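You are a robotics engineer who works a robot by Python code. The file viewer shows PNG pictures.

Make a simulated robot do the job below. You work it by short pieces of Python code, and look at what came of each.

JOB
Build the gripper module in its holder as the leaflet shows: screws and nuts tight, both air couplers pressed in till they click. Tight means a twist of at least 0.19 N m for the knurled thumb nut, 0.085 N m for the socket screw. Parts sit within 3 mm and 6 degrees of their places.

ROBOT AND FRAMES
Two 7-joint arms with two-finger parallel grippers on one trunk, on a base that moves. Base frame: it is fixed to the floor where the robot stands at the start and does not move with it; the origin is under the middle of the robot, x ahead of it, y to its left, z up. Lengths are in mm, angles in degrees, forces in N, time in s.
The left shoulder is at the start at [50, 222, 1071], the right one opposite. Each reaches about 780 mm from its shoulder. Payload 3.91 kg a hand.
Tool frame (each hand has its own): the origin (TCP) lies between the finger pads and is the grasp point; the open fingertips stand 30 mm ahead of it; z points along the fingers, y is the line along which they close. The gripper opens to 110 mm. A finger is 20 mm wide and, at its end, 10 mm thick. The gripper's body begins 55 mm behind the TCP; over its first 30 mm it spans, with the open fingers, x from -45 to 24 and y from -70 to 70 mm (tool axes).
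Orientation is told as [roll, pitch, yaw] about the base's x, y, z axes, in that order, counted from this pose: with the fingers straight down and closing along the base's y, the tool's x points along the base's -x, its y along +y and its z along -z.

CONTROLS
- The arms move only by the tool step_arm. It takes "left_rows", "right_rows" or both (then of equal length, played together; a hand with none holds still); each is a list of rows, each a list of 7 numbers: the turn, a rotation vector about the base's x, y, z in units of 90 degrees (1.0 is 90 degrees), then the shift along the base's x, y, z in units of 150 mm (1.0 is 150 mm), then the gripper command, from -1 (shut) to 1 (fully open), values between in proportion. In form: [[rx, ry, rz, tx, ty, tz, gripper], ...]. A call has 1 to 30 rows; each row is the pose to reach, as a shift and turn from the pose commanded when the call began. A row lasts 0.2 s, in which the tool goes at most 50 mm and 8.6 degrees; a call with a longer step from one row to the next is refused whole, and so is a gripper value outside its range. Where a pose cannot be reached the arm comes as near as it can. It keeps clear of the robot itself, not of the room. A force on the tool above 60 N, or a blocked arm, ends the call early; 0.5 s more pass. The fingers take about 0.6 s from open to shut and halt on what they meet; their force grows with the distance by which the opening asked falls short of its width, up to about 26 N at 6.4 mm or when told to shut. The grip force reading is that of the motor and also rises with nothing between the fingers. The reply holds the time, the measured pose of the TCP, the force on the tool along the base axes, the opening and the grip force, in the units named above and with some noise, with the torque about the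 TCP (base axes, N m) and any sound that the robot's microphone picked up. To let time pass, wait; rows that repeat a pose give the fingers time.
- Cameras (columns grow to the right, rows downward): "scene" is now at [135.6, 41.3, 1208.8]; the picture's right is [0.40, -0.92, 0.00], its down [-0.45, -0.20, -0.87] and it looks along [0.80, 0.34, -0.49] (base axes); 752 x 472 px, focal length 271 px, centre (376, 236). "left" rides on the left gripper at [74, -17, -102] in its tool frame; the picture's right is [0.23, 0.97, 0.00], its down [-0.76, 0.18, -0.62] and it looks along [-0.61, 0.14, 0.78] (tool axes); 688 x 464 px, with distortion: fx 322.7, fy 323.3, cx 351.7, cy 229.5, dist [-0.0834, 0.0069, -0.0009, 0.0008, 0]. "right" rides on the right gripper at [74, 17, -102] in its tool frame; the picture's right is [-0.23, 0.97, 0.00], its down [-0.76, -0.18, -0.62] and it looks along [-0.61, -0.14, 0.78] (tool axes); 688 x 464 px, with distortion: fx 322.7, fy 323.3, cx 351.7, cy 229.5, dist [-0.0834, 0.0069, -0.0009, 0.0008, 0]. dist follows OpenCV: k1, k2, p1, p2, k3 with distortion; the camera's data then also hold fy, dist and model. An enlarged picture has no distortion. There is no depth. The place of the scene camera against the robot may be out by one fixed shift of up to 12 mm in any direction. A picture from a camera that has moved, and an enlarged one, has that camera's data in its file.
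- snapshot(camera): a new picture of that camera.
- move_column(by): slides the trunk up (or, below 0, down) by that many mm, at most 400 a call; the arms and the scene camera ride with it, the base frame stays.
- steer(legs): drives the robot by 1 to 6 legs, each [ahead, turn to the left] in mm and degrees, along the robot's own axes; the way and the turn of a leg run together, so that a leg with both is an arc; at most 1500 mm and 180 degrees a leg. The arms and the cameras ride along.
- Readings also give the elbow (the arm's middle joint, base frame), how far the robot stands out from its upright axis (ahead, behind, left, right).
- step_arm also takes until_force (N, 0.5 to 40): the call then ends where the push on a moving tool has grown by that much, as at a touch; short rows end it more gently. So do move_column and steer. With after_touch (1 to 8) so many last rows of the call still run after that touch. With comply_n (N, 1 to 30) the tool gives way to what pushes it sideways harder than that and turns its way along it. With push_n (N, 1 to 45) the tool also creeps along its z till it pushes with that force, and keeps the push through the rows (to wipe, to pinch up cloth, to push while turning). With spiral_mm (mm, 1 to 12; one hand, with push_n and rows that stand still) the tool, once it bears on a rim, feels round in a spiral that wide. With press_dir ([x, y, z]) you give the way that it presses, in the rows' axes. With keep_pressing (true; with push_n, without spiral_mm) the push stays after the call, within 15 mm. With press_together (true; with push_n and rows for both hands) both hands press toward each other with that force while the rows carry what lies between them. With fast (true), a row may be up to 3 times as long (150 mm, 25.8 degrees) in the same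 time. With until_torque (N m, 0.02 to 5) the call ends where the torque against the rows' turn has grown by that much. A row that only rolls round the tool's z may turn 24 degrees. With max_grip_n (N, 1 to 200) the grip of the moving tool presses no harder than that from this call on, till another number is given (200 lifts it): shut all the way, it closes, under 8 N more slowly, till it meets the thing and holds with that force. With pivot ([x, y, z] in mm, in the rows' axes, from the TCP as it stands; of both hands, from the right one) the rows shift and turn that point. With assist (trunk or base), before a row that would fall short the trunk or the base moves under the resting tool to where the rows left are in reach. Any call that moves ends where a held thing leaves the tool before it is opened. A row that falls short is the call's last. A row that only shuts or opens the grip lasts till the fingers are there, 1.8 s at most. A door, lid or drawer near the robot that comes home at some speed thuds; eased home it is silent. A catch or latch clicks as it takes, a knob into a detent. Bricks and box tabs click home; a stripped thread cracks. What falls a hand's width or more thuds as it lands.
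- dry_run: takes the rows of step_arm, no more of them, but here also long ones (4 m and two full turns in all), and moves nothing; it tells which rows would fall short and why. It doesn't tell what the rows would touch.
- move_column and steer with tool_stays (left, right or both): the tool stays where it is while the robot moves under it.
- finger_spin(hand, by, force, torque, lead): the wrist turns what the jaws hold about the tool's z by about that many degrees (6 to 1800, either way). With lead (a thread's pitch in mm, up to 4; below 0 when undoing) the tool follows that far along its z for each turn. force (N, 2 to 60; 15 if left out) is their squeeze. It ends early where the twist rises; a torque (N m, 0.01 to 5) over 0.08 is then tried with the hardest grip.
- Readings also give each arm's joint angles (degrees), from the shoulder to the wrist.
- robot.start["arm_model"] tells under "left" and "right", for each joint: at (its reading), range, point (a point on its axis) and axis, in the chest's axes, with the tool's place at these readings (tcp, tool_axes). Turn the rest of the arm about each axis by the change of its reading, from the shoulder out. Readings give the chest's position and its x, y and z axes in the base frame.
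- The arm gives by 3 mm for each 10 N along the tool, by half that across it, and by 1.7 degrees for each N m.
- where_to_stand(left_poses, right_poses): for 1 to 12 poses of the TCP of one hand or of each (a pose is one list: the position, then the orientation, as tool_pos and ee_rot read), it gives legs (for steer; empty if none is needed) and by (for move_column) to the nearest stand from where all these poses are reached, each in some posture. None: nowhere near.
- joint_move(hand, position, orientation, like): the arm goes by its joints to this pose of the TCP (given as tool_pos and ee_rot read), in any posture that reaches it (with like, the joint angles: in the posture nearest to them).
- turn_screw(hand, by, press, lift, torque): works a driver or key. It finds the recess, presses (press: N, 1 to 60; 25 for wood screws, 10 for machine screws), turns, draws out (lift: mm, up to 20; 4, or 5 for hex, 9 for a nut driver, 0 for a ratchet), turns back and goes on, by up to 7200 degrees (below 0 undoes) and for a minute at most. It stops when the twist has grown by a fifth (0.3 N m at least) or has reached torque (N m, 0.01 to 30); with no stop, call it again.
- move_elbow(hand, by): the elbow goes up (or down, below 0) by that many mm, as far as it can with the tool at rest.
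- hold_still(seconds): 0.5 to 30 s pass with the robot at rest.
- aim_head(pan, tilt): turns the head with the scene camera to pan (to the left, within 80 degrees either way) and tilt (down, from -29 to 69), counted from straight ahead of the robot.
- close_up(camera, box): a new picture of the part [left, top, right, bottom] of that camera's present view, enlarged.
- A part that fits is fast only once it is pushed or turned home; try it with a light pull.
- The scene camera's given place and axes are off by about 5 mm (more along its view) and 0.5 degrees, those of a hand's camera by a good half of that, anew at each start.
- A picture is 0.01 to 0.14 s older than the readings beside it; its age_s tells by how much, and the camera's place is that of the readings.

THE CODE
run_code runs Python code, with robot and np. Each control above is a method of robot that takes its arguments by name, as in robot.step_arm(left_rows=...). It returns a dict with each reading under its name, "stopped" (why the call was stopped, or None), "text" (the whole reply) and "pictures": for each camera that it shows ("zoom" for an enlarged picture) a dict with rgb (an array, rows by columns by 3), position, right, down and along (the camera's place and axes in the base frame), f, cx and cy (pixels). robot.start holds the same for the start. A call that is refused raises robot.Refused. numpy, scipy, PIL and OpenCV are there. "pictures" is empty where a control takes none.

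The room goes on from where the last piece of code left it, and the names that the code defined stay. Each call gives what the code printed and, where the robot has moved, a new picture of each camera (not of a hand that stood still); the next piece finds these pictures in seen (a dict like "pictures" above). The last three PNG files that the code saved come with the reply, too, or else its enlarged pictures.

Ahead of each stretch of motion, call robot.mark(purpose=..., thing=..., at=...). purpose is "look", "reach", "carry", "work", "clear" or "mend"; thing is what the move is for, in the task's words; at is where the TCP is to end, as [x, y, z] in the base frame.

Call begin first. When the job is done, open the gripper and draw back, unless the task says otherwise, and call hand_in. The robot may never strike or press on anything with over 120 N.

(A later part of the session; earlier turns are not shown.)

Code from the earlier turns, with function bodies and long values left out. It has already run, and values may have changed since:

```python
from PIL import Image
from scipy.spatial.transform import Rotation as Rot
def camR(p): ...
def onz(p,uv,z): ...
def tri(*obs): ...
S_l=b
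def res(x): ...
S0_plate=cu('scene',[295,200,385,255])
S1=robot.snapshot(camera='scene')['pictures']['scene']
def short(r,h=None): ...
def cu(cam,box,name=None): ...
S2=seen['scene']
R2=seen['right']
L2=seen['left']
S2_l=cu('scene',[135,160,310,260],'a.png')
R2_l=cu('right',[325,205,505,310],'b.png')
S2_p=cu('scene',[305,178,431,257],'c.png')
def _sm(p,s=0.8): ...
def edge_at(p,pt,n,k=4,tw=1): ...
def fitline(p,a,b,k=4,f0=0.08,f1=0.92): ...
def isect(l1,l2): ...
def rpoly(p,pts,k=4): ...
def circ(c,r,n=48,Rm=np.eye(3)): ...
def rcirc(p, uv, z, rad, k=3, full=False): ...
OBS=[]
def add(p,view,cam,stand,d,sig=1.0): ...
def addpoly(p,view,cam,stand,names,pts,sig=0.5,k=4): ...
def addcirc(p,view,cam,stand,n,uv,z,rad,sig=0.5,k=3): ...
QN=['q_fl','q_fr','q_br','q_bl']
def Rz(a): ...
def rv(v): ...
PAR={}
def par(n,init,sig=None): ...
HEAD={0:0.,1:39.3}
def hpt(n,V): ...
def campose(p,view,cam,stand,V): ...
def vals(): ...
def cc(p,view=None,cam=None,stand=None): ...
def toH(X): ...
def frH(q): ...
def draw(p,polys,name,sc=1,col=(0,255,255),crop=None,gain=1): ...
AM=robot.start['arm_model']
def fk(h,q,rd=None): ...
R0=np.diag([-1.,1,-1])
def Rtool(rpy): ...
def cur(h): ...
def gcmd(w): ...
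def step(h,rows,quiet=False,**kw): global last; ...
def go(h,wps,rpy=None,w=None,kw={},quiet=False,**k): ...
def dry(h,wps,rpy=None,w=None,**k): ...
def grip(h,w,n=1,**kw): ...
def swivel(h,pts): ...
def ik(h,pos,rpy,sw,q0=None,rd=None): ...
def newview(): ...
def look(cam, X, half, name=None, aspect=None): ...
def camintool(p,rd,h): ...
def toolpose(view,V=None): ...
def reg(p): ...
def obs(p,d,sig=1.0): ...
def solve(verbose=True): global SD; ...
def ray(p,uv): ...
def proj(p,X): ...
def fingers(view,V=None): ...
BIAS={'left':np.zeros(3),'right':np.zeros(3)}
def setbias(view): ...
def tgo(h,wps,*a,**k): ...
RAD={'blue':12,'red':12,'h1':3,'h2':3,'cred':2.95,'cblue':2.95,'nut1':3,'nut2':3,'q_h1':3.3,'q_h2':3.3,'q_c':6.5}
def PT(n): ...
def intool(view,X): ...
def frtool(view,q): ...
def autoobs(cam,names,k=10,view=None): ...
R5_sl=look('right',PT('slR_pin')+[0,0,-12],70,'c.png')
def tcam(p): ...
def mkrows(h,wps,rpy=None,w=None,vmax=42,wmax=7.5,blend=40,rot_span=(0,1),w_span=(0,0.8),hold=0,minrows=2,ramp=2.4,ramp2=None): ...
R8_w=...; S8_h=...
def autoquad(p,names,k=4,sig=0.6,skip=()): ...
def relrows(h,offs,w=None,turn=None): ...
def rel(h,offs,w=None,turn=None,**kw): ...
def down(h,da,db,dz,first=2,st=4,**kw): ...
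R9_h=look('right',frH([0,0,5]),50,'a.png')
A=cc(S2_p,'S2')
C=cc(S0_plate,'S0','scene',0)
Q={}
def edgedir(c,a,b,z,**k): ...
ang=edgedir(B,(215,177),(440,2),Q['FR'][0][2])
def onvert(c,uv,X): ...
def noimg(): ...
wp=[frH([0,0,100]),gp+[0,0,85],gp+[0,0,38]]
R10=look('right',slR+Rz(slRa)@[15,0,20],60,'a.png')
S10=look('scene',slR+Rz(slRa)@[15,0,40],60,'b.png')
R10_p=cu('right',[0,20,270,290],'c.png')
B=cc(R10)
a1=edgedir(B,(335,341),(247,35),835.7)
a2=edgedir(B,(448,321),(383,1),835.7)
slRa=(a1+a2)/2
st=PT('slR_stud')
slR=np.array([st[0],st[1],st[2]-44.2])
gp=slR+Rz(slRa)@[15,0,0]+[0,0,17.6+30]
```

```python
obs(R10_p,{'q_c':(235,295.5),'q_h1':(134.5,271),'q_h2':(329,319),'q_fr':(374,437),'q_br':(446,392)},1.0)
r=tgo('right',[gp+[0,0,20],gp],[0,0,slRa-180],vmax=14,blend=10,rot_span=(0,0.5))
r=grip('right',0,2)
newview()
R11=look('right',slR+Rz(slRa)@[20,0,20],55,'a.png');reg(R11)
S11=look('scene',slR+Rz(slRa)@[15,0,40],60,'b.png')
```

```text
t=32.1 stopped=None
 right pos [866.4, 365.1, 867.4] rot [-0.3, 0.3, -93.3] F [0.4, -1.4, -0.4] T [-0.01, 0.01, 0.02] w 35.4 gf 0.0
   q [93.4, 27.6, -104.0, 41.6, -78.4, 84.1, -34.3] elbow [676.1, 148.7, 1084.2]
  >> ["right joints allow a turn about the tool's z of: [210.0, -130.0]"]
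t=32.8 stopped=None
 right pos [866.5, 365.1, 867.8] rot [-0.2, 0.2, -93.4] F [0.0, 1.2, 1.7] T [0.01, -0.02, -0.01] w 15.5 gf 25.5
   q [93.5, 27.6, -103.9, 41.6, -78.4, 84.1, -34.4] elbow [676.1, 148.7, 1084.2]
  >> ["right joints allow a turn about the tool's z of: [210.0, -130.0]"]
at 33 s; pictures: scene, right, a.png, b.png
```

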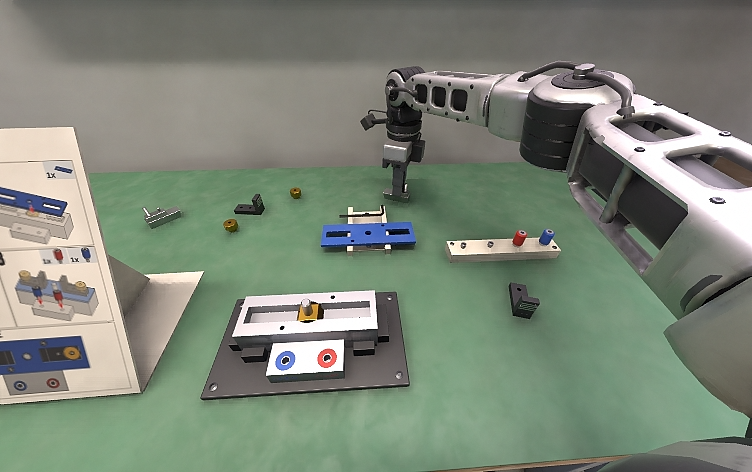

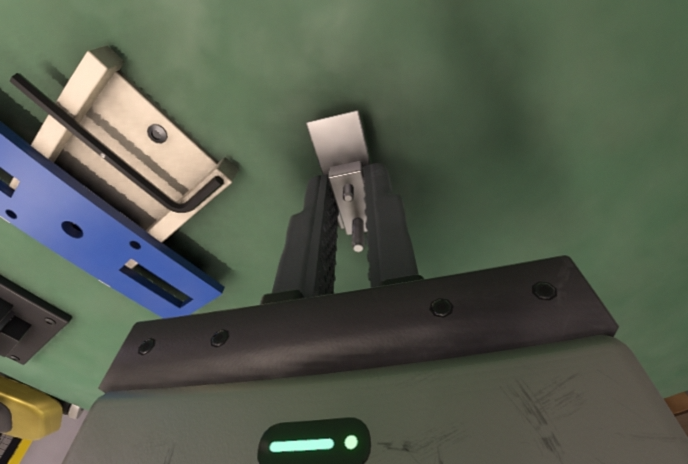

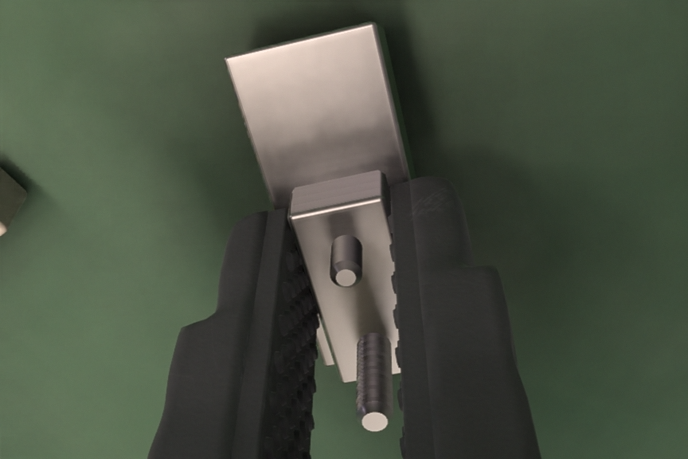

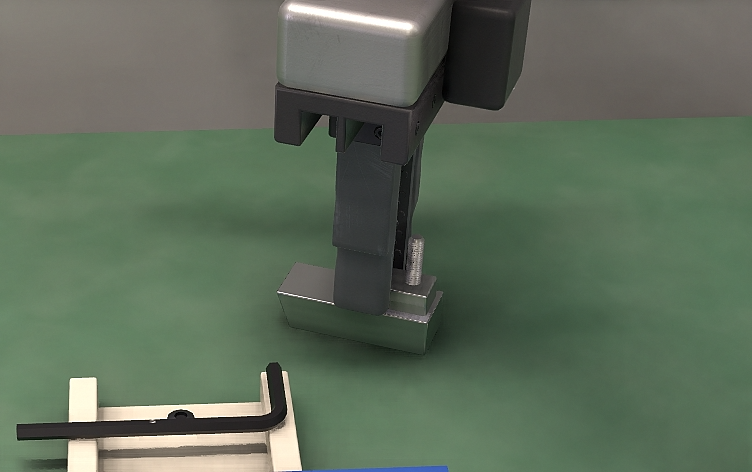

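```python
T=tcam(R11);print(onz(T,(375,421),4.1),onz(T,(345,278),15.7),onz(T,(224,59),33),onz(T,(374,22),33))
HY=PAR['H'][0][3]
robot.mark(purpose='carry',thing='right slider into the slot',at=frH([0,-52,32]).tolist())
BIAS['right']=np.array([0.3,-0.4,0.5])
p0=cur('right')[0]+BIAS['right']
wp=[p0+[0,0,60],frH([0,-52,90]),frH([0,-52,54])]
r=tgo('right',wp,[0,0,HY-90],blend=45,rot_span=(0.1,0.9),vmax=34,ramp=6,ramp2=4)
newview()
if not r['stopped']:
    autoobs('right',['blue','red','h1','h2'],k=14)
    autoobs('scene',['blue','red','h1'])
    R12=look('right',frH([0,-40,15]),65,'a.png');reg(R12)
    S12=look('scene',frH([0,-45,15]),70,'b.png')
```

```text
[-16.91  -0.33   4.1 ] [ 3.04 -0.43 15.7 ] [ 34.55 -11.67  33.  ] [34.67 11.59 33.  ]
t=36.6 stopped=None
 right pos [517.3, 350.8, 927.5] rot [0.2, -0.1, -69.2] F [0.2, -0.5, -2.3] T [0.03, -0.01, 0.01] w 15.5 gf 26.0
   q [110.2, 33.2, -101.1, 123.5, -75.7, 81.3, 16.0] elbow [672.0, 113.8, 1156.8]
  >> ["right joints allow a turn about the tool's z of: [190.0, -190.0]"]
blue d [1.3  0.38] r 11.86 ok
red d [1.15 0.74] r 11.86 ok
h1 d [1.37 0.33] r 3.11 ok
h2 d [0.71 0.71] r 3.09 ok
blue d [0.14 0.11] r 11.96 ok
red d [0.16 0.11] r 11.95 ok
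h1 d [0.12 0.06] r 3.08 ok
at 37 s; pictures: scene, right, a.png, b.png
```

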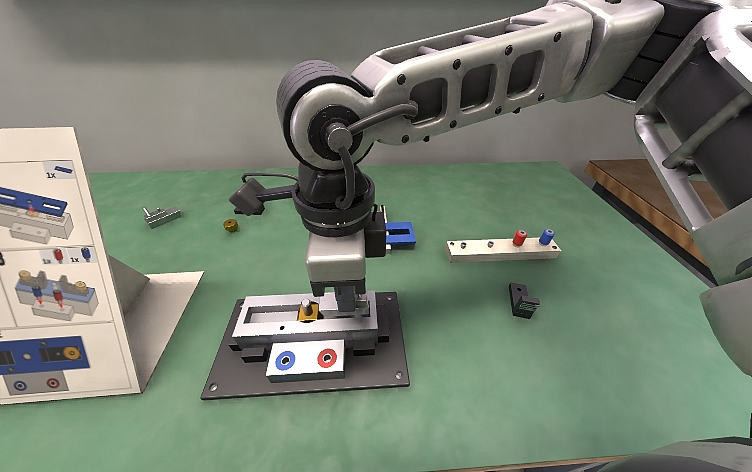

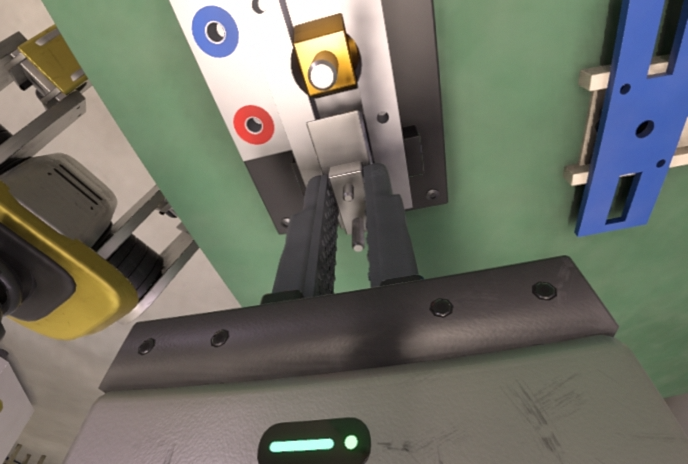

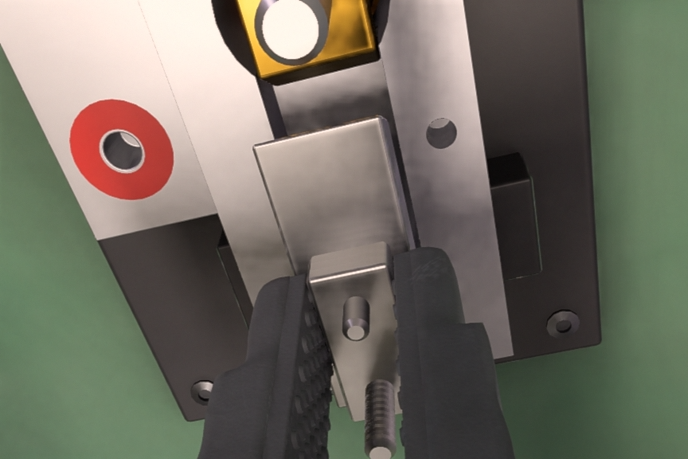

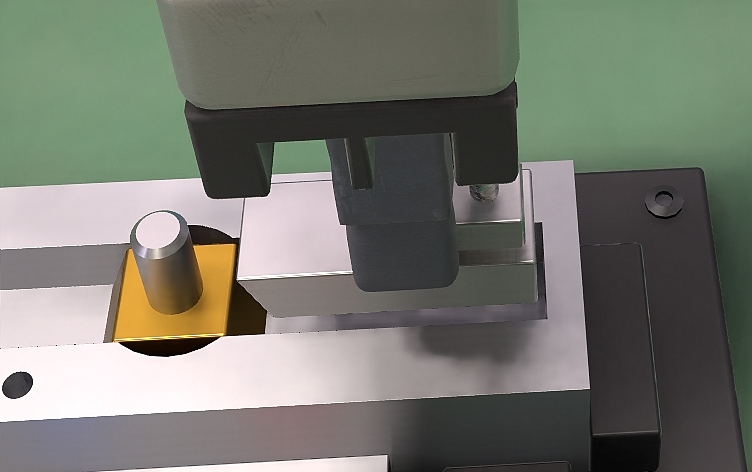

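```python
R12_p=cu('right',[520,60,688,250],'c.png');R12_p.update(view='R12',stand=1,read=R12['read'])
solve(['H','v_R12','ct_r'])
A=cc(S12);B=cc(R12)
for n,s,r_ in [('FL',(235,279),(251,146)),('FR',(537,262),(339,407)),('oFR',(523,219),(355,422))]:
    X,e=tri((A,s),(B,r_));print(n,toH(X),e,intool('R12',X))
T=tcam(R12)
for uv,z in [((380,453),4.1),((356,332),15.7),((251,146),33),((383,115),33)]:
    q=onz(T,uv,z);print(q,toH(frtool('R12',q)))
t,Rt=toolpose('R12');print(toH(t),Rot.from_matrix(Rt@R0).as_euler('xyz',degrees=True))
print(toH(onz(A,(533,168),frH([0,0,21.5])[2])))
```

```text
rms 0.46831894707755756
H [499.22 399.28 873.49  20.66] +- [0.27 0.23 0.53 0.05]
ct_right [  79.44   19.56 -105.42   -0.07   -0.21    0.26] +- [0.21 0.15 0.46 0.05 0.05 0.05]
v_R12 [-0.61 -0.06  1.26  0.04 -0.05  0.01] +- [0.42 0.38 0.36 0.05 0.05 0.04]
R5 true-reading [ 0.04 -0.57 -0.15]
R8 true-reading [ 0.34 -0.44  0.89]
R9 true-reading [ 1.28 -0.71  0.64]
R10 true-reading [ 0.34 -1.66  0.38]
R11 true-reading [ 0.33  0.03 -0.17]
R12 true-reading [-0.61 -0.02 -0.15]
FL [-12.48 -16.76  21.26] [0.05, 0.05] [ 34.9  -11.69  32.5 ]
FR [-12.05 -78.15  20.88] [0.22, 0.22] [-26.49 -11.43  33.03]
oFR [ -7.75 -75.68  30.15] [0.11, 0.11] [-24.05  -7.11  23.76]
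[-16.57  -0.36   4.1 ] [ -1.07 -68.13  49.81]
[ 3.19 -0.21 15.7 ] [ -0.95 -48.39  38.16]
[ 34.78 -11.83  33.  ] [-12.61 -16.88  20.76]
[34.63 12.19 33.  ] [ 11.4  -16.96  20.81]
[ -0.76 -51.54  53.87] [  0.13  -0.14 -69.18]
[ 11.25 -78.43  21.5 ]
at 37 s; pictures: c.png
```

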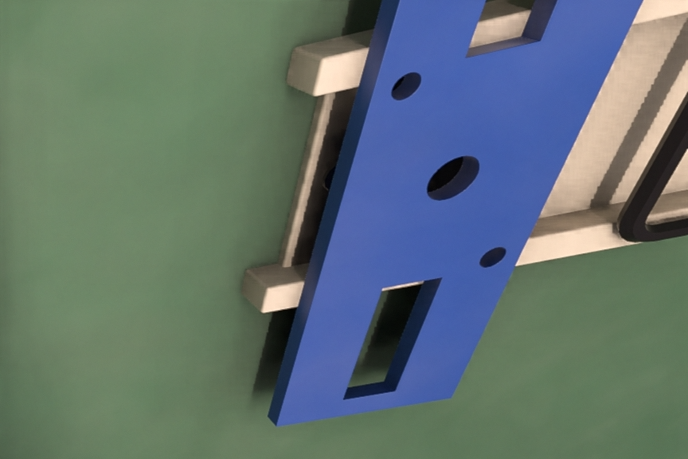

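```python
obs(R12_p,{'q_c':(453,178),'q_h1':(406,86),'q_h2':(492.5,257.5),'q_fr':(277,427),'q_br':(452,398)},1.0)
setbias('R12')
r=down('right',0.55,1.2,23,first=1.5,until_force=6)
print(toH(cur('right')[0]+BIAS['right']))
newview()
R13=look('right',frH([0,-45,5]),65,'a.png')
S13=look('scene',frH([0,-45,5]),70,'b.png')
```

```text
bias right [-0.61 -0.02 -0.15]
t=38.8 stopped=stopped in row 7 (right hand): the force on the tool changed by as much as was asked; the commanded pose now lies on the row's line, as far along as the tool got
 right pos [516.9, 352.1, 905.0] rot [0.1, -0.2, -69.2] F [-0.2, 0.2, -2.1] T [-0.04, 0.01, 0.01] w 15.5 gf 26.0
   q [108.6, 32.6, -103.9, 123.7, -78.8, 78.7, 16.6] elbow [673.1, 118.7, 1150.4]
  >> ["right joints allow a turn about the tool's z of: [180.0, -190.0]", "stopped in row 7 (right hand): the force on the tool changed by as much as was asked; the commanded pose now lies on the row's line, as far along as the tool got"]
[ -0.68 -50.19  31.37]
at 39 s; pictures: scene, right, a.png, b.png
```

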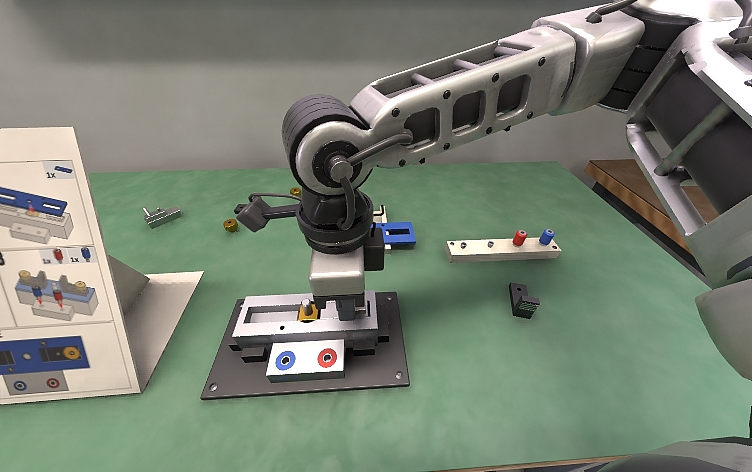

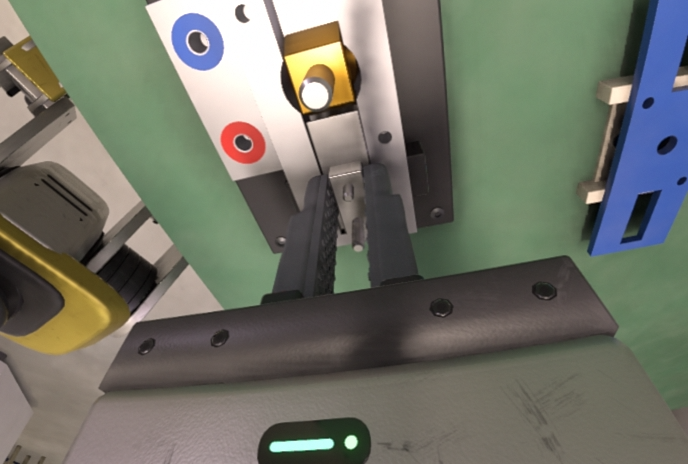

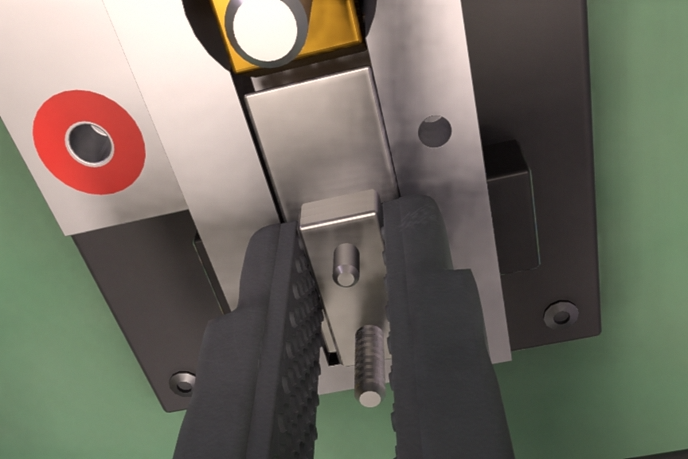

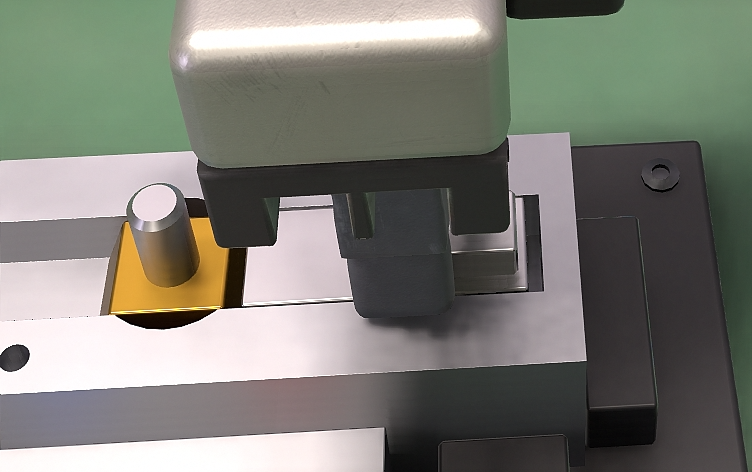

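```python
S0f=cc(robot.start['pictures']['scene'],'S0','scene',0);S2f=cc(S2,'S2','scene',1);L2f=cc(L2,'L2','left',1);R2f=cc(R2,'R2','right',1);S1f=cc(S1,'S1','scene',0)
LT,e=tri((S0f,(181,150)),(S2f,(75,126)));print('leaf top',toH(LT),e)
LB,e=tri((S0f,(179,298)),(S2f,(139,393)),(L2f,(248,89)),(R2f,(479,38)));print('leaf bottom',toH(LB),e)
LL=onz(S1f,(158,102),LB[2]);print('leaf left',toH(LL))
R13f=dict(seen['right'],cam='right');R13f=cc(R13f)
for uv in [(30,0),(225,305),(105,215),(128,300),(158,272),(90,160)]: print(uv,toH(onz(R13f,uv,820)))
print('axis',toH([206.5,213,820]))
A=cc(S2_l,'S2');C=cc(S_l,'S0','scene',0);B=cc(R2_l,'R2')
zt=819.4
pa=onz(A,(54,294),zt+15.3);pb=onz(A,(196,236),zt+15.3);print(pa,pb,np.linalg.norm(pb-pa),np.degrees(np.arctan2(*(pb-pa)[1::-1])))
print(onz(A,(37,226),zt+44.2),onz(A,(99,227),zt+32.6),onz(C,(46,196),zt+44.2),onz(C,(100,206),zt+32.6),onz(B,(583,275),zt+15.3))
slL=onz(A,(37,226),zt+44.2);slL[2]=zt;slLa=np.degrees(np.arctan2(*(pb-pa)[1::-1]))
eL=(LL-LB)/np.linalg.norm(LL-LB)
LEAF=np.array([LB+eL*s+(LT-LB)*t for s in np.linspace(0,425,44) for t in np.linspace(0,1,31)])
def segd(a,b,Pn=None):
    Pn=LEAF if Pn is None else Pn;d=b-a;t=np.clip((Pn-a)@d/(d@d),0,1);return np.linalg.norm(Pn-a-t[:,None]*d,axis=1).min()
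def clear(h,q,rd=None):
    pts,Rt=fk(h,q,rd);return np.array([segd(pts[1],pts[3]),segd(pts[3],pts[5]),segd(pts[5],pts[7])]).round(0)
def standrd(x,y,hd,T): return {'chest axes':Rz(hd).T.tolist(),'chest position':[x,y,1072+T]}
gpL=slL+Rz(slLa)@[15,0,0]+[0,0,48];print(gpL,slLa)
TG=[('slL',gpL,slLa+180),('slLplace',frH([0,52,32]),HY+90),('plate',PT('q_c')+[0,0,22],HY+90),('jaw1',PT('j1b')+[0,0,35],106),('nut1',PT('nut1')+[0,0,19],60),('nut2',PT('nut2')+[0,0,19],60),('nutL',frH([0,67,52]),60),('nutR',frH([0,-67,52]),60)]
for hd,T_ in [(0,169),(-5,169),(-5,110)]:
    rd=standrd(228,220,hd,T_);print('stand',hd,T_)
    for nm,pos,y in TG:
        s=nm+' d=%.0f'%np.linalg.norm(pos+[0,0,190]-fk('left',[0]*7,rd)[0][1])
        for sw in (10,30):
            q,e,m=ik('left',pos,[0,0,y],sw,[100,40,-100,90,-80,85,-30],rd);s+=' | sw%d %s e%.0f m%.0f cl%s'%(sw,q.round(0).astype(int),e,m,clear('left',q,rd).astype(int))
        print('  ',s)
```

```text
leaf top [101.02 218.13 205.48] [0.25, 0.25]
leaf bottom [-67.19 200.45 -50.06] [0.87, 1.51, 0.75, 0.4]
leaf left [-73.78 621.62 -50.06]
(30, 0) [-146.95   71.21  -53.49]
(225, 305) [-156.14 -183.67  -53.49]
(105, 215) [-198.94  -62.78  -53.49]
(128, 300) [-250.5  -156.86  -53.49]
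(158, 272) [-194.34 -128.43  -53.49]
(90, 160) [-176.96  -19.83  -53.49]
axis [-339.61  -71.04  -53.49]
[606.16 822.08 834.7 ] [662.31 795.42 834.7 ] 62.16180510168537 -25.390416547488524
[619.58 826.85 863.6 ] [638.06 818.62 852.  ] [619.54 827.04 863.6 ] [638.15 818.69 852.  ] [658.63 797.66 834.7 ]
[633.13 820.42 867.4 ] -25.390416547488524
stand 0 169
   slL d=550 | sw10 [ 53  67 -72  49 -89  68 -46] e0 m47 cl[126  45 176] | sw30 [  73   67 -109   49  -71   60  -48] e0 m38 cl[140  65 176]
   slLplace d=250 | sw10 [  75   66 -113  137 -122   71    9] e0 m7 cl[142 116 155] | sw30 [ 104   54 -146  137 -121   55   20] e0 m1 cl[195 137 155]
   plate d=472 | sw10 [  76   32 -105   81  -99   66  -17] e0 m42 cl[110 110 317] | sw30 [  89   26 -127   81  -84   53  -16] e0 m20 cl[169 168 317]
   jaw1 d=528 | sw10 [ 67  54 -90  59 -92  67 -68] e0 m48 cl[100  60 206] | sw30 [  83   52 -120   59  -74   57  -70] e0 m27 cl[130  89 206]
   nut1 d=476 | sw10 [  58   66  -83   79  -99   66 -106] e0 m49 cl[126  38 142] | sw30 [  87   63 -125   79  -84   53 -105] e0 m22 cl[155  67 142]
   nut2 d=578 | sw10 [  71   29  -95   28  -85   69 -121] e0 m26 cl[101  99 288] | sw30 [  76   28 -117   28  -65   64 -123] e0 m26 cl[117 114 288]
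   nutL d=235 | sw10 [  78   72 -112  141 -119   73  -46] e0 m3 cl[162 130 140] | sw30 [ 112   59 -151  141 -118   56  -36] e0 m-4 cl[214 146 140]
   nutR d=295 | sw10 [  86   37 -114  128 -110   71  -26] e0 m16 cl[139 138 274] | sw30 [ 103   27 -133  128 -104   54  -20] e0 m14 cl[222 213 274]
stand -5 169
   slL d=542 | sw10 [ 35  73 -54  53 -91  68 -45] e0 m47 cl[127  46 176] | sw30 [  68   75 -103   53  -72   59  -47] e0 m44 cl[143  68 176]
   slLplace d=235 | sw10 [  68   74 -107  141 -126   72    9] e0 m3 cl[139 114 155] | sw30 [ 106   62 -151  141 -125   56   21] e0 m-4 cl[190 133 155]
   plate d=454 | sw10 [  75   40 -104   86 -101   66  -14] e0 m43 cl[109 109 317] | sw30 [  90   34 -128   86  -87   52  -13] e0 m19 cl[173 172 317]
   jaw1 d=515 | sw10 [ 61  63 -84  65 -94  67 -66] e0 m48 cl[ 99  63 206] | sw30 [  83   61 -120   65  -77   56  -68] e0 m27 cl[135  94 206]
   nut1 d=463 | sw10 [ 223  107 -248   84 -100   66 -105] e0 m-101 cl[126  39 142] | sw30 [  87   72 -125   84  -86   52 -104] e0 m22 cl[156  69 142]
   nut2 d=562 | sw10 [  69   42  -92   41  -88   68 -115] e0 m39 cl[ 89  88 288] | sw30 [  78   40 -117   41  -69   61 -117] e0 m30 cl[117 114 288]
   nutL d=220 | sw10 [  68   80 -104  144 -122   73  -46] e0 m0 cl[160 129 140] | sw30 [ 117   66 -159  144 -122   57  -34] e0 m-12 cl[210 144 140]
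   nutR d=277 | sw10 [  85   43 -115  132 -112   72  -22] e0 m12 cl[140 139 274] | sw30 [ 104   33 -136  131 -108   54  -15] e0 m11 cl[224 215 274]
stand -5 110
   slL d=525 | sw10 [ 43  81 -59  61 -89  73 -42] e0 m42 cl[119  30 176] | sw30 [ 101   79 -134   61  -71   63  -44] e0 m13 cl[134  56 176]
   slLplace d=203 | sw10 [  93   77 -120  147 -113   75    9] e0 m-3 cl[123 108 155] | sw30 [ 128   62 -160  147 -111   57   17] e0 m-13 cl[185 133 155]
   plate d=433 | sw10 [  83   43 -104   93  -97   71  -12] e0 m43 cl[ 81  81 317] | sw30 [  99   36 -129   93  -83   56  -12] e0 m18 cl[149 150 317]
   jaw1 d=497 | sw10 [ 73  68 -91  72 -91  72 -64] e0 m43 cl[ 79  45 206] | sw30 [  99   63 -131   72  -74   60  -66] e0 m16 cl[118  81 206]
   nut1 d=442 | sw10 [ 238  101 -257   90  -96   71 -104] e0 m-110 cl[112  26 142] | sw30 [ 114   73 -146   90  -82   56 -104] e0 m1 cl[143  59 142]
   nut2 d=545 | sw10 [  77   47  -96   52  -87   73 -111] e0 m42 cl[ 56  56 288] | sw30 [  89   44 -122   52  -69   64 -113] e0 m25 cl[ 94  93 288]
   nutL d=192 | sw10 [ 111   82 -133  150 -108   77  -46] e0 m-6 cl[147 124 140] | sw30 [ 143   65 -170  150 -106   58  -40] e0 m-23 cl[208 146 140]
   nutR d=256 | sw10 [  94   45 -111  136 -101   76  -23] e0 m8 cl[115 115 274] | sw30 [ 114   36 -132  136  -95   57  -20] e0 m8 cl[199 198 274]
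at 39 s; pictures: none, as the robot has not moved
```

```python
robot.mark(purpose='clear',thing='right slider, seated',at=frH([0,-50,85]).tolist())
r=grip('right',32,quiet=True)
r=rel('right',[[0,0,z] for z in(8,26,44,53)],quiet=True)
newview()
autoobs('scene',['blue','red','h1']);autoobs('right',['blue','red','h2'],k=14)
S14=look('scene',frH([0,-30,5]),80,'a.png');R14=look('right',frH([0,-45,5]),65,'b.png');reg(R14)
robot.mark(purpose='reach',thing='left slider behind the leaflet (step 3)',at=gpL.tolist())
r=robot.move_column(by=165);print(r['stopped'],r['chest position'])
r=robot.steer(legs=[[24,-38.5]]);print(r['text'])
r=robot.aim_head(pan=28,tilt=52);last=r;short(r)
print(r['robot x, y, heading'],r['chest position'],r['chest axes'])
```

```text
>> ["right joints allow a turn about the tool's z of: [180.0, -190.0]"]
  >> ["right joints allow a turn about the tool's z of: [190.0, -190.0]"]
blue d [ 0.23 -0.05] r 11.96 ok
red d [ 0.34 -0.04] r 11.95 ok
h1 d [ 0.15 -0.04] r 3.09 ok
blue d [ 1.27 -0.95] r 11.96 ok
red d [ 1.34 -1.05] r 11.97 ok
h2 d [ 1.53 -0.9 ] r 3.13 ok
None [210.5, 211.2, 1234.6]
t: 45.5
left_tool_pos: [500.0, 519.1, 1322.3]
left_ee_rot: [-0.1, -0.1, 1.6]
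left_force: [0.2, -0.1, -0.5]
left_ft_torque: [-0.01, -0.01, -0.02]
left_gripper_width: 110.2
left_grasp_force: 0.0
left_joint angles: [3.5, 127.0, 34.4, 110.9, -40.2, 104.7, -141.5]
left_elbow: [272.2, 671.6, 1422.7]
right_tool_pos: [562.2, 142.5, 1122.7]
right_ee_rot: [0.0, -0.2, -106.8]
right_force: [-0.1, 0.2, -0.2]
right_ft_torque: [0.01, -0.02, -0.01]
right_gripper_width: 31.5
right_grasp_force: 0.0
right_joint angles: [113.8, 33.2, -98.7, 121.6, -70.6, 84.0, 14.3]
right_elbow: [529.4, -143.4, 1333.4]
trunk travel left (down, up): [-477.0, 5.0]
robot x, y, heading: [232.7, 217.0, 1.8]
stands out: [391.0, 293.0, 528.0, 429.0]
chest position: [230.9, 218.2, 1235.0]
chest axes: [[0.9996, 0.0286, 0.0004], [-0.0286, 0.9996, -0.0001], [-0.0004, 0.0, 1.0]]
head pan, tilt: [-21.9, 42.0]
t=47.1 stopped=None
 left pos [501.8, 518.7, 1322.2] rot [-0.1, -0.1, 1.5] F [0.1, -0.1, -0.1] T [0.03, 0.01, 0.02] w 110.2 gf 0.1
   q [3.5, 127.0, 34.4, 110.9, -40.2, 104.7, -141.5] elbow [274.7, 672.9, 1423.4]
 right pos [562.5, 142.2, 1122.5] rot [0.0, -0.3, -106.9] F [-0.1, 0.4, 0.3] T [0.0, 0.0, 0.01] w 31.5 gf 0.1
   q [113.8, 33.2, -98.7, 121.6, -70.6, 84.0, 14.3] elbow [531.0, -143.6, 1337.0]
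[232.8, 217.0, 1.8] [231.3, 218.2, 1235.0] [[0.9996, 0.0282, 0.0], [-0.0282, 0.9996, 0.0], [0.0, 0.0, 1.0]]
at 47 s; pictures: scene, right, left, a.png, b.png
```

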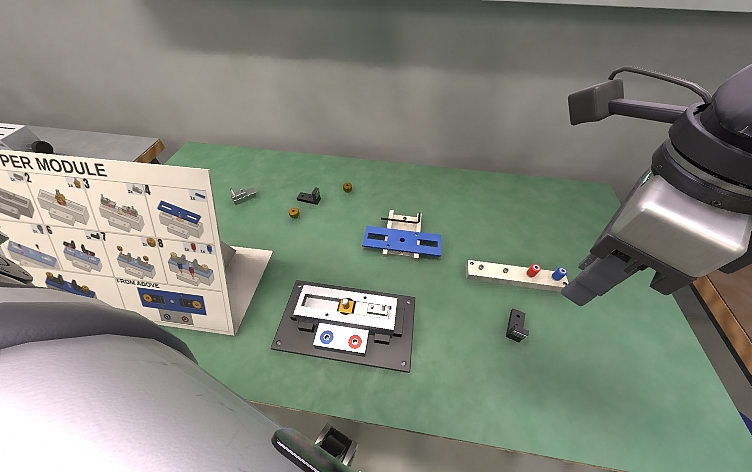

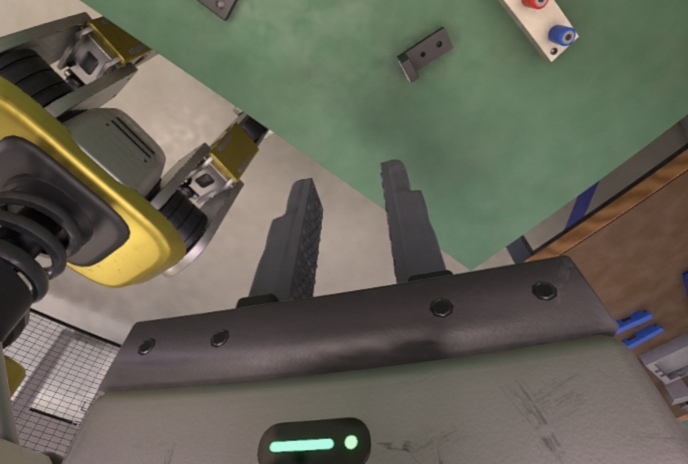

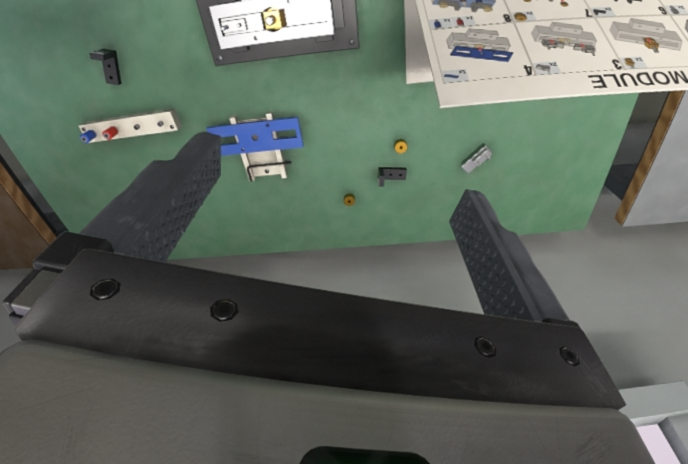

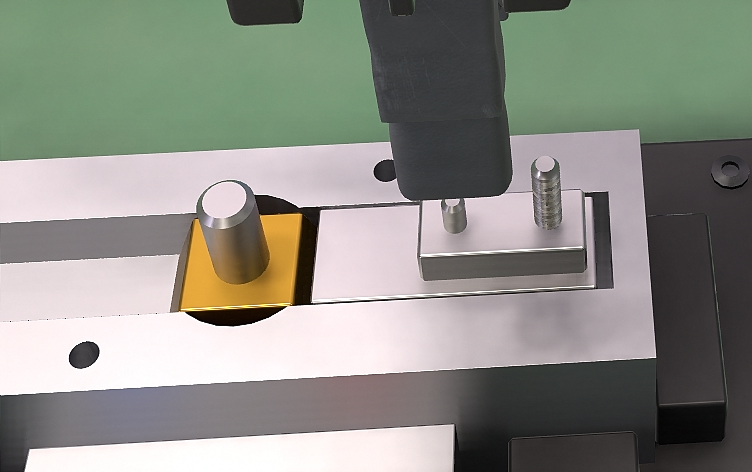

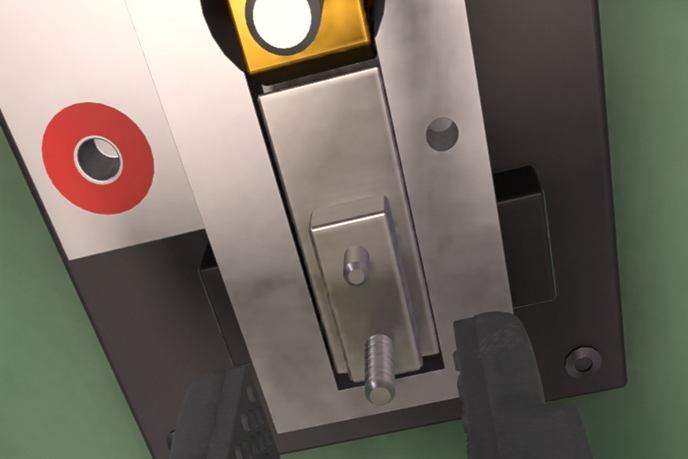

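```python
obs(S14,{'studR':(545,163),'rod':(227,195)},1.0);obs(R14,{'studR':(380,395.5),'pinR':(356,278)},1.0);obs(S14,{'pinR':(452,201)},3)
STAND=2;HEAD[2]=1.6;newview()
autoobs('scene',['blue','red','h1','h2','cred','cblue','nut1','nut2'])
autoobs('left',['h2','nut1','nut2','cred','cblue'],k=12)
autoobs('right',['cblue'],k=12)
L15=look('left',slL+Rz(slLa)@[20,0,20],60,'a.png');reg(L15)
S15=look('scene',(slL+PT('j1a'))/2,120,'b.png')
L15_j=look('left',PT('j1b'),60,'c.png')
solve(['H','st','X_stud','X_rod','X_nut','v_S15','v_L15','m_'])
print(toH(PT('studR')),toH(PT('rod')))
# emulate the arm's own IK (least joint motion) and compare with what it did
def jac(h,q,rd=None):
    pts,Rt=fk(h,q,rd);J=np.zeros((6,7))
    for i in range(7):
        dq=np.array(q,float);dq[i]+=0.01;p2,R2_=fk(h,dq,rd)
        J[:3,i]=(p2[-1]-pts[-1])/0.01;J[3:,i]=np.degrees(Rot.from_matrix(R2_@Rt.T).as_rotvec())/0.01
    return J,pts,Rt
def simrows(h,rows,q0=None,rd=None):
    q=np.array(q0 if q0 is not None else last[h+'_joint angles'],float);pts,Rs=fk(h,q,rd);ps=pts[-1];out=[];prev=np.zeros(6)
    for row in rows:
        for f in (0.25,0.5,0.75,1,1):
            x=prev+(np.array(row[:6])-prev)*f
            J,pts,Rt=jac(h,q,rd);e=np.r_[ps+x[3:]*150-pts[-1],np.degrees(Rot.from_matrix(rv(x[:3]*90)@Rs@Rt.T).as_rotvec())]
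            q=q+np.linalg.pinv(J)@e
        prev=np.array(row[:6]);out.append(q.copy())
    return out
_l=last;last=R11['read'];p0=cur('right')[0]
qs=simrows('right',mkrows('right',[p0+[0,0,60],frH([0,-52,90]),frH([0,-52,54])],[0,0,HY-90],rot_span=(0.1,0.9)));print(qs[-1],R12['read']['right_joint angles'])
last=R9_h['read']
qs=simrows('right',mkrows('right',[frH([0,0,100]),[867,363,950],[867,363,903]],[0,0,-92.6],rot_span=(0.1,0.9)));print(qs[-1],R10['read']['right_joint angles'])
last=_l
```

```text
blue d [-0.89 -1.3 ] r 11.95 ok
red d [-0.77 -1.27] r 11.95 ok
h1 d [-0.92 -1.24] r 3.07 ok
h2 d [-0.77 -1.19] r 3.06 ok
cred d [-0.76 -1.26] r 3.11 ok
cblue d [-0.78 -1.27] r 3.12 ok
nut1 d [-0.94 -0.88] r 3.25 ok
nut2 d [-0.97 -1.07] r 3.23 ok
h2 d [0.63 1.12] r 3.12 ok
nut1 d [0.73 1.18] r 3.25 ok
nut2 d [0.73 0.92] r 3.23 ok
cred d [0.58 1.35] r 3.10 ok
cblue d [0.51 1.48] r 3.08 ok
cblue d [ 1.9  -0.68] r 3.12 ok
rms 0.4625110841828622
H [499.33 399.26 873.41  20.65] +- [0.23 0.21 0.51 0.05]
m_left [ 1.59 -0.97  3.41  0.26  0.2  -0.3 ] +- [0.71 0.74 0.73 0.07 0.06 0.06]
m_right [ 0.74 -3.98 -6.82 -0.03 -0.26  0.23] +- [0.35 0.42 0.48 0.05 0.04 0.04]
m_scene [ 5.7  -2.15  0.54  0.07  0.35 -0.01] +- [1.06 2.02 1.97 0.05 0.05 0.05]
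st0 [ 0.41  0.65 -0.  ] +- [0.71 0.71 0.05]
X_rodtop [812.89 184.17 879.71] +- [0.39 0.35 0.58]
X_nut1 [654.43 661.32 839.66] +- [0.56 0.56 0.84]
X_nut2 [800.09 596.95 839.73] +- [0.74 0.51 0.87]
X_studR [523.15 336.98 901.85] +- [0.29 0.28 0.61]
X_rod [529.89 424.87 843.36] +- [136.66 117.25 239.97]
v_S15 [ 0.36  0.5  -0.08 -0.   -0.01  0.01] +- [0.71 0.69 0.48 0.04 0.05 0.05]
st2 [-0.44  0.39 -0.04] +- [0.68 0.73 0.05]
v_L15 [ 0.06 -0.    0.08 -0.08  0.02 -0.02] +- [0.66 0.64 0.58 0.05 0.05 0.05]
R10 true-reading [ 0.5  -1.81  0.36]
R11 true-reading [ 0.29  0.02 -0.19]
R12 true-reading [-0.48 -0.03 -0.2 ]
R14 true-reading [-0.14 -0.98 -0.95]
L15 true-reading [-0.54 -0.22 -0.08]
R15 true-reading [0.18 1.21 0.17]
[  0.32 -66.68  28.43] [ 37.62  13.19 -30.05]
[108.87  33.87 -99.71 123.62 -76.4   82.25  16.  ] [110.2, 33.2, -101.1, 123.5, -75.7, 81.3, 16.0]
[  97.88   27.8  -105.89   41.85  -76.21   86.95  -35.38] [97.3, 28.3, -103.8, 42.3, -77.9, 87.5, -35.2]
at 47 s; pictures: a.png, b.png, c.png
```

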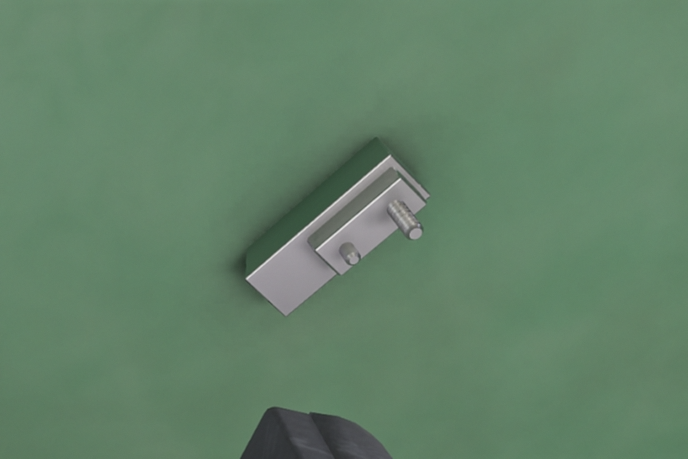

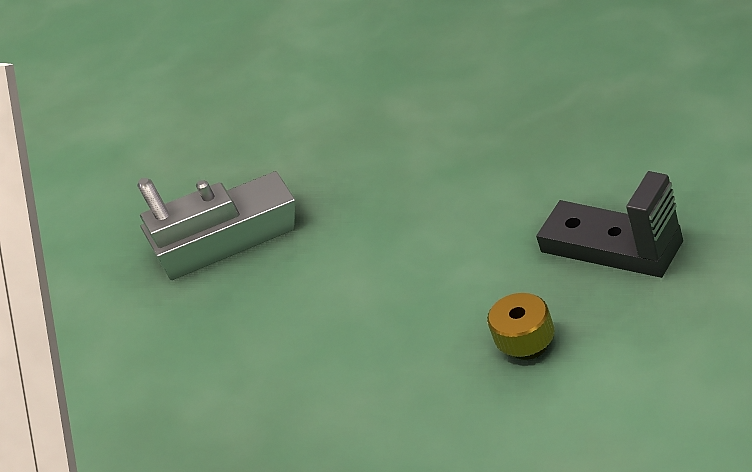

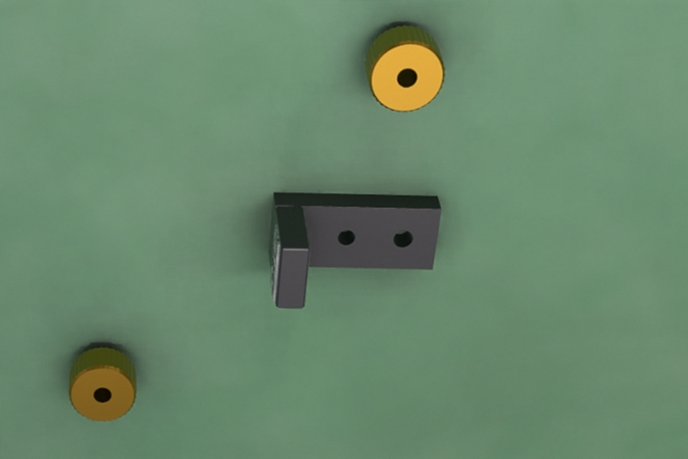

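```python
OBS[:]=[o for o in OBS if o[4] not in('rod','slL_pin')]
for k in ('X_rod','X_slL_stud','X_slL_pin'): PAR.pop(k,None)
obs(L15,{'slL_stud':(416,233),'slL_pin':(353,258.5),'sL_a':(391,154),'sL_b':(245,278),'sL_c':(286,317)},1.0)
obs(S15,{'slL_stud':(145,183),'slL_pin':(203,184),'sL_a':(157,255),'sL_b':(295,198),'sL_c':(276,170),'j1a':(573,222.5),'j1b':(614.5,231.5)},1.0)
obs(L15_j,{'j1a':(403,239),'j1b':(346.5,237.5)},1.0)
RAD['nut1']=RAD['nut2']=3.24
solve(['X_slL','X_sL','X_j1'])
d=PT('sL_b')-PT('sL_a');slLa=np.degrees(np.arctan2(d[1],d[0]));slL=PT('slL_stud').copy();slL[2]=zt
gpL=slL+Rz(slLa)@[16,0,0]+[0,0,48];print(gpL,slLa)
yL=slLa+180
def fakeread(h,q):
    pts,Rt=fk(h,q);d=dict(last);d[h+'_joint angles']=list(q);d[h+'_tool_pos']=pts[-1];d[h+'_ee_rot']=Rot.from_matrix(Rt@R0).as_euler('xyz',degrees=True);return d
def simgo(h,q0,wps,rpy=None,show=True,**k):
    global last
    _l=last;last=fakeread(h,q0) if q0 is not None else last
    try: qs=simrows(h,mkrows(h,wps,rpy,**k))
    finally: last=_l
    if show:
        rg=np.array(AM[h]['range'])
        for q in qs[1::2]+[qs[-1]]:
            pts=fk(h,q)[0];print('  ',toH(pts[-1]).round(0),q.round(0),'sw %.0f'%swivel(h,pts),'m %.0f'%np.minimum(q-rg[:,0],rg[:,1]-q).min(),clear(h,q))
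    return qs
qg,e,m=ik('left',gpL,[0,0,yL],45,[90,60,-120,50,-60,60,-48]);print(qg,e,m,clear('left',qg))
hi=gpL+[0,0,290]
qs=simgo('left',qg,[hi]);qhi=qs[-1]
q0=np.array(last['left_joint angles'])
for f in np.linspace(0,1,11):
    q=q0+(qhi-q0)*f;pts,Rt=fk('left',q);print(round(f,1),toH(pts[-1]).round(0),toH(pts[3]).round(0),clear('left',q),Rt[:,2].round(2))
print('carry')
qs=simgo('left',qg,[gpL+[0,0,100],frH([200,70,110]),frH([0,50,100]),frH([0,50,54])],[0,0,HY+90],blend=80)
```

```text
rms 0.45965741314967407
X_j1a [715.27 684.15 829.56] +- [0.71 0.66 0.92]
X_j1b [719.99 664.68 829.6 ] +- [0.69 0.62 0.9 ]
X_slL_stud [621.28 829.2  861.44] +- [0.84 1.32 1.62]
X_slL_pin [638.88 819.26 851.39] +- [0.89 1.3  1.65]
X_sL_a [606.58 821.07 835.48] +- [0.81 1.3  1.68]
X_sL_b [661.19 794.52 836.61] +- [0.95 1.24 1.7 ]
X_sL_c [671.62 816.55 835.43] +- [0.99 1.32 1.72]
R10 true-reading [ 0.5  -1.8   0.37]
R11 true-reading [ 0.29  0.02 -0.19]
R12 true-reading [-0.49 -0.03 -0.2 ]
R14 true-reading [-0.14 -0.98 -0.94]
L15 true-reading [-0.5  -0.19 -0.14]
R15 true-reading [0.19 1.22 0.17]
[635.67 822.2  867.4 ] -25.926265513847216
[  85.96   60.91 -134.36   46.72  -54.2    55.71  -52.3 ] 2.5796173333616555e-06 12.639341501325816 [146.  77. 179.]
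   [277. 348.  42.] [  98.   65. -137.   54.  -61.   61.  -48.] sw 38 m 10 [177. 106. 178.]
   [277. 348. 120.] [ 113.   70. -138.   60.  -69.   72.  -44.] sw 27 m 9 [212. 151. 178.]
   [277. 348. 197.] [ 125.   71. -138.   61.  -74.   84.  -43.] sw 17 m 9 [235. 197. 178.]
   [277. 348. 268.] [ 133.   68. -136.   57.  -75.   93.  -44.] sw 12 m 11 [255. 238. 188.]
   [277. 348. 284.] [ 134.   67. -136.   56.  -75.   95.  -44.] sw 11 m 11 [260. 247. 194.]
0.0 [ 43. 111. 448.] [-115.  335.  550.] [345. 405. 271.] [ 0.  0. -1.]
0.1 [ 72. 169. 449.] [-138.  366.  519.] [344. 390. 250.] [ 0.09 -0.13 -0.99]
0.2 [ 96. 223. 432.] [-149.  388.  481.] [341. 362. 227.] [ 0.17 -0.25 -0.95]
0.3 [119. 264. 399.] [-148.  402.  442.] [334. 323. 194.] [ 0.22 -0.35 -0.91]
0.4 [143. 287. 355.] [-134.  407.  407.] [307. 277. 156.] [ 0.24 -0.43 -0.87]
0.5 [169. 293. 311.] [-112.  405.  381.] [273. 233. 126.] [ 0.22 -0.48 -0.85]
0.6 [195. 288. 273.] [-84. 396. 367.] [244. 200. 117.] [ 0.18 -0.49 -0.85]
0.7 [220. 282. 248.] [-56. 383. 367.] [223. 185. 128.] [ 0.12 -0.45 -0.88]
0.8 [244. 286. 238.] [-31. 367. 381.] [218. 190. 148.] [ 0.07 -0.36 -0.93]
0.9 [264. 306. 249.] [-15. 352. 407.] [231. 211. 170.] [ 0.03 -0.2  -0.98]
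1.0 [277. 348. 284.] [-10. 339. 441.] [260. 247. 194.] [ 0.  0. -1.]
carry
   [277. 348.  44.] [  98.   66. -137.   54.  -61.   61.  -51.] sw 38 m 10 [178. 106. 178.]
   [263. 297.  95.] [ 113.   70. -139.   72.  -73.   67.  -42.] sw 27 m 8 [212. 135. 163.]
   [241. 220. 101.] [ 117.   68. -140.   87.  -78.   66.  -32.] sw 25 m 7 [219. 137. 141.]
   [220. 143. 106.] [ 117.   62. -138.   96.  -80.   65.  -23.] sw 26 m 9 [224. 141. 141.]
   [174.  79. 108.] [ 117.   57. -138.  108.  -83.   63.  -12.] sw 26 m 9 [230. 153. 157.]
   [ 97.  60. 105.] [ 120.   59. -140.  125.  -91.   62.   -2.] sw 25 m 7 [235. 157. 157.]
   [18. 52. 95.] [ 118.   59. -142.  140. -103.   62.   11.] sw 25 m 4 [230. 169. 158.]
   [ 0. 50. 54.] [ 109.   55. -144.  140. -114.   58.   16.] sw 28 m 3 [206. 150. 157.]
   [ 0. 50. 54.] [ 109.   55. -144.  140. -114.   58.   16.] sw 28 m 3 [206. 150. 157.]
at 47 s; pictures: none, as the robot has not moved
```

```python
robot.mark(purpose='reach',thing='left slider (step 3)',at=gpL.tolist())
r=robot.joint_move(hand='left',position=[float(v) for v in hi],orientation=[0,0,float(yL)],like=[float(v) for v in qhi]);last=r;short(r,'left')
qs=simgo('left',None,[gpL+[0,0,42]],[0,0,yL])
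if not r['stopped'] and clear('left',qs[-1]).min()>90:
    r=tgo('left',[gpL+[0,0,42]],[0,0,yL],36,vmax=36,ramp2=4)
    print(clear('left',last['left_joint angles']),swivel('left',fk('left',last['left_joint angles'])[0]))
    newview()
    L16=look('left',slL+Rz(slLa)@[15,0,20],60,'a.png');reg(L16)
    S16=look('scene',slL+Rz(slLa)@[15,0,40],60,'b.png')
```

```text
t=52.4 stopped=None
 left pos [636.0, 821.5, 1156.6] rot [-0.2, 0.0, 154.0] F [0.1, 0.8, 0.3] T [-0.02, 0.01, 0.02] w 110.2 gf 0.2
   q [130.2, 68.5, -128.1, 56.5, -78.7, 97.4, -43.6] elbow [371.0, 715.6, 1307.1]
   [277. 347. 236.] [ 126.   71. -129.   60.  -78.   91.  -42.] sw 10 m 18 [238. 215. 180.]
   [277. 347. 160.] [ 116.   72. -131.   62.  -75.   80.  -42.] sw 18 m 16 [219. 171. 178.]
   [277. 347.  84.] [ 103.   69. -132.   58.  -69.   68.  -44.] sw 29 m 15 [194. 127. 178.]
   [277. 347.  37.] [  94.   66. -132.   54.  -64.   61.  -47.] sw 36 m 15 [171.  99. 178.]
   [277. 347.  37.] [  94.   66. -132.   54.  -64.   61.  -47.] sw 36 m 15 [171.  99. 178.]
t=54.8 stopped=None
 left pos [636.1, 822.2, 909.2] rot [0.2, -0.2, 154.0] F [-0.4, -0.3, -0.1] T [0.0, -0.02, 0.0] w 36.3 gf 0.0
   q [89.3, 66.5, -123.7, 52.5, -67.7, 63.6, -46.9] elbow [403.5, 710.6, 1222.0]
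  >> ["left joints allow a turn about the tool's z of: [120.0, -220.0]"]
[164.  95. 180.] 31.520625740770175
at 55 s; pictures: scene, left, a.png, b.png
```

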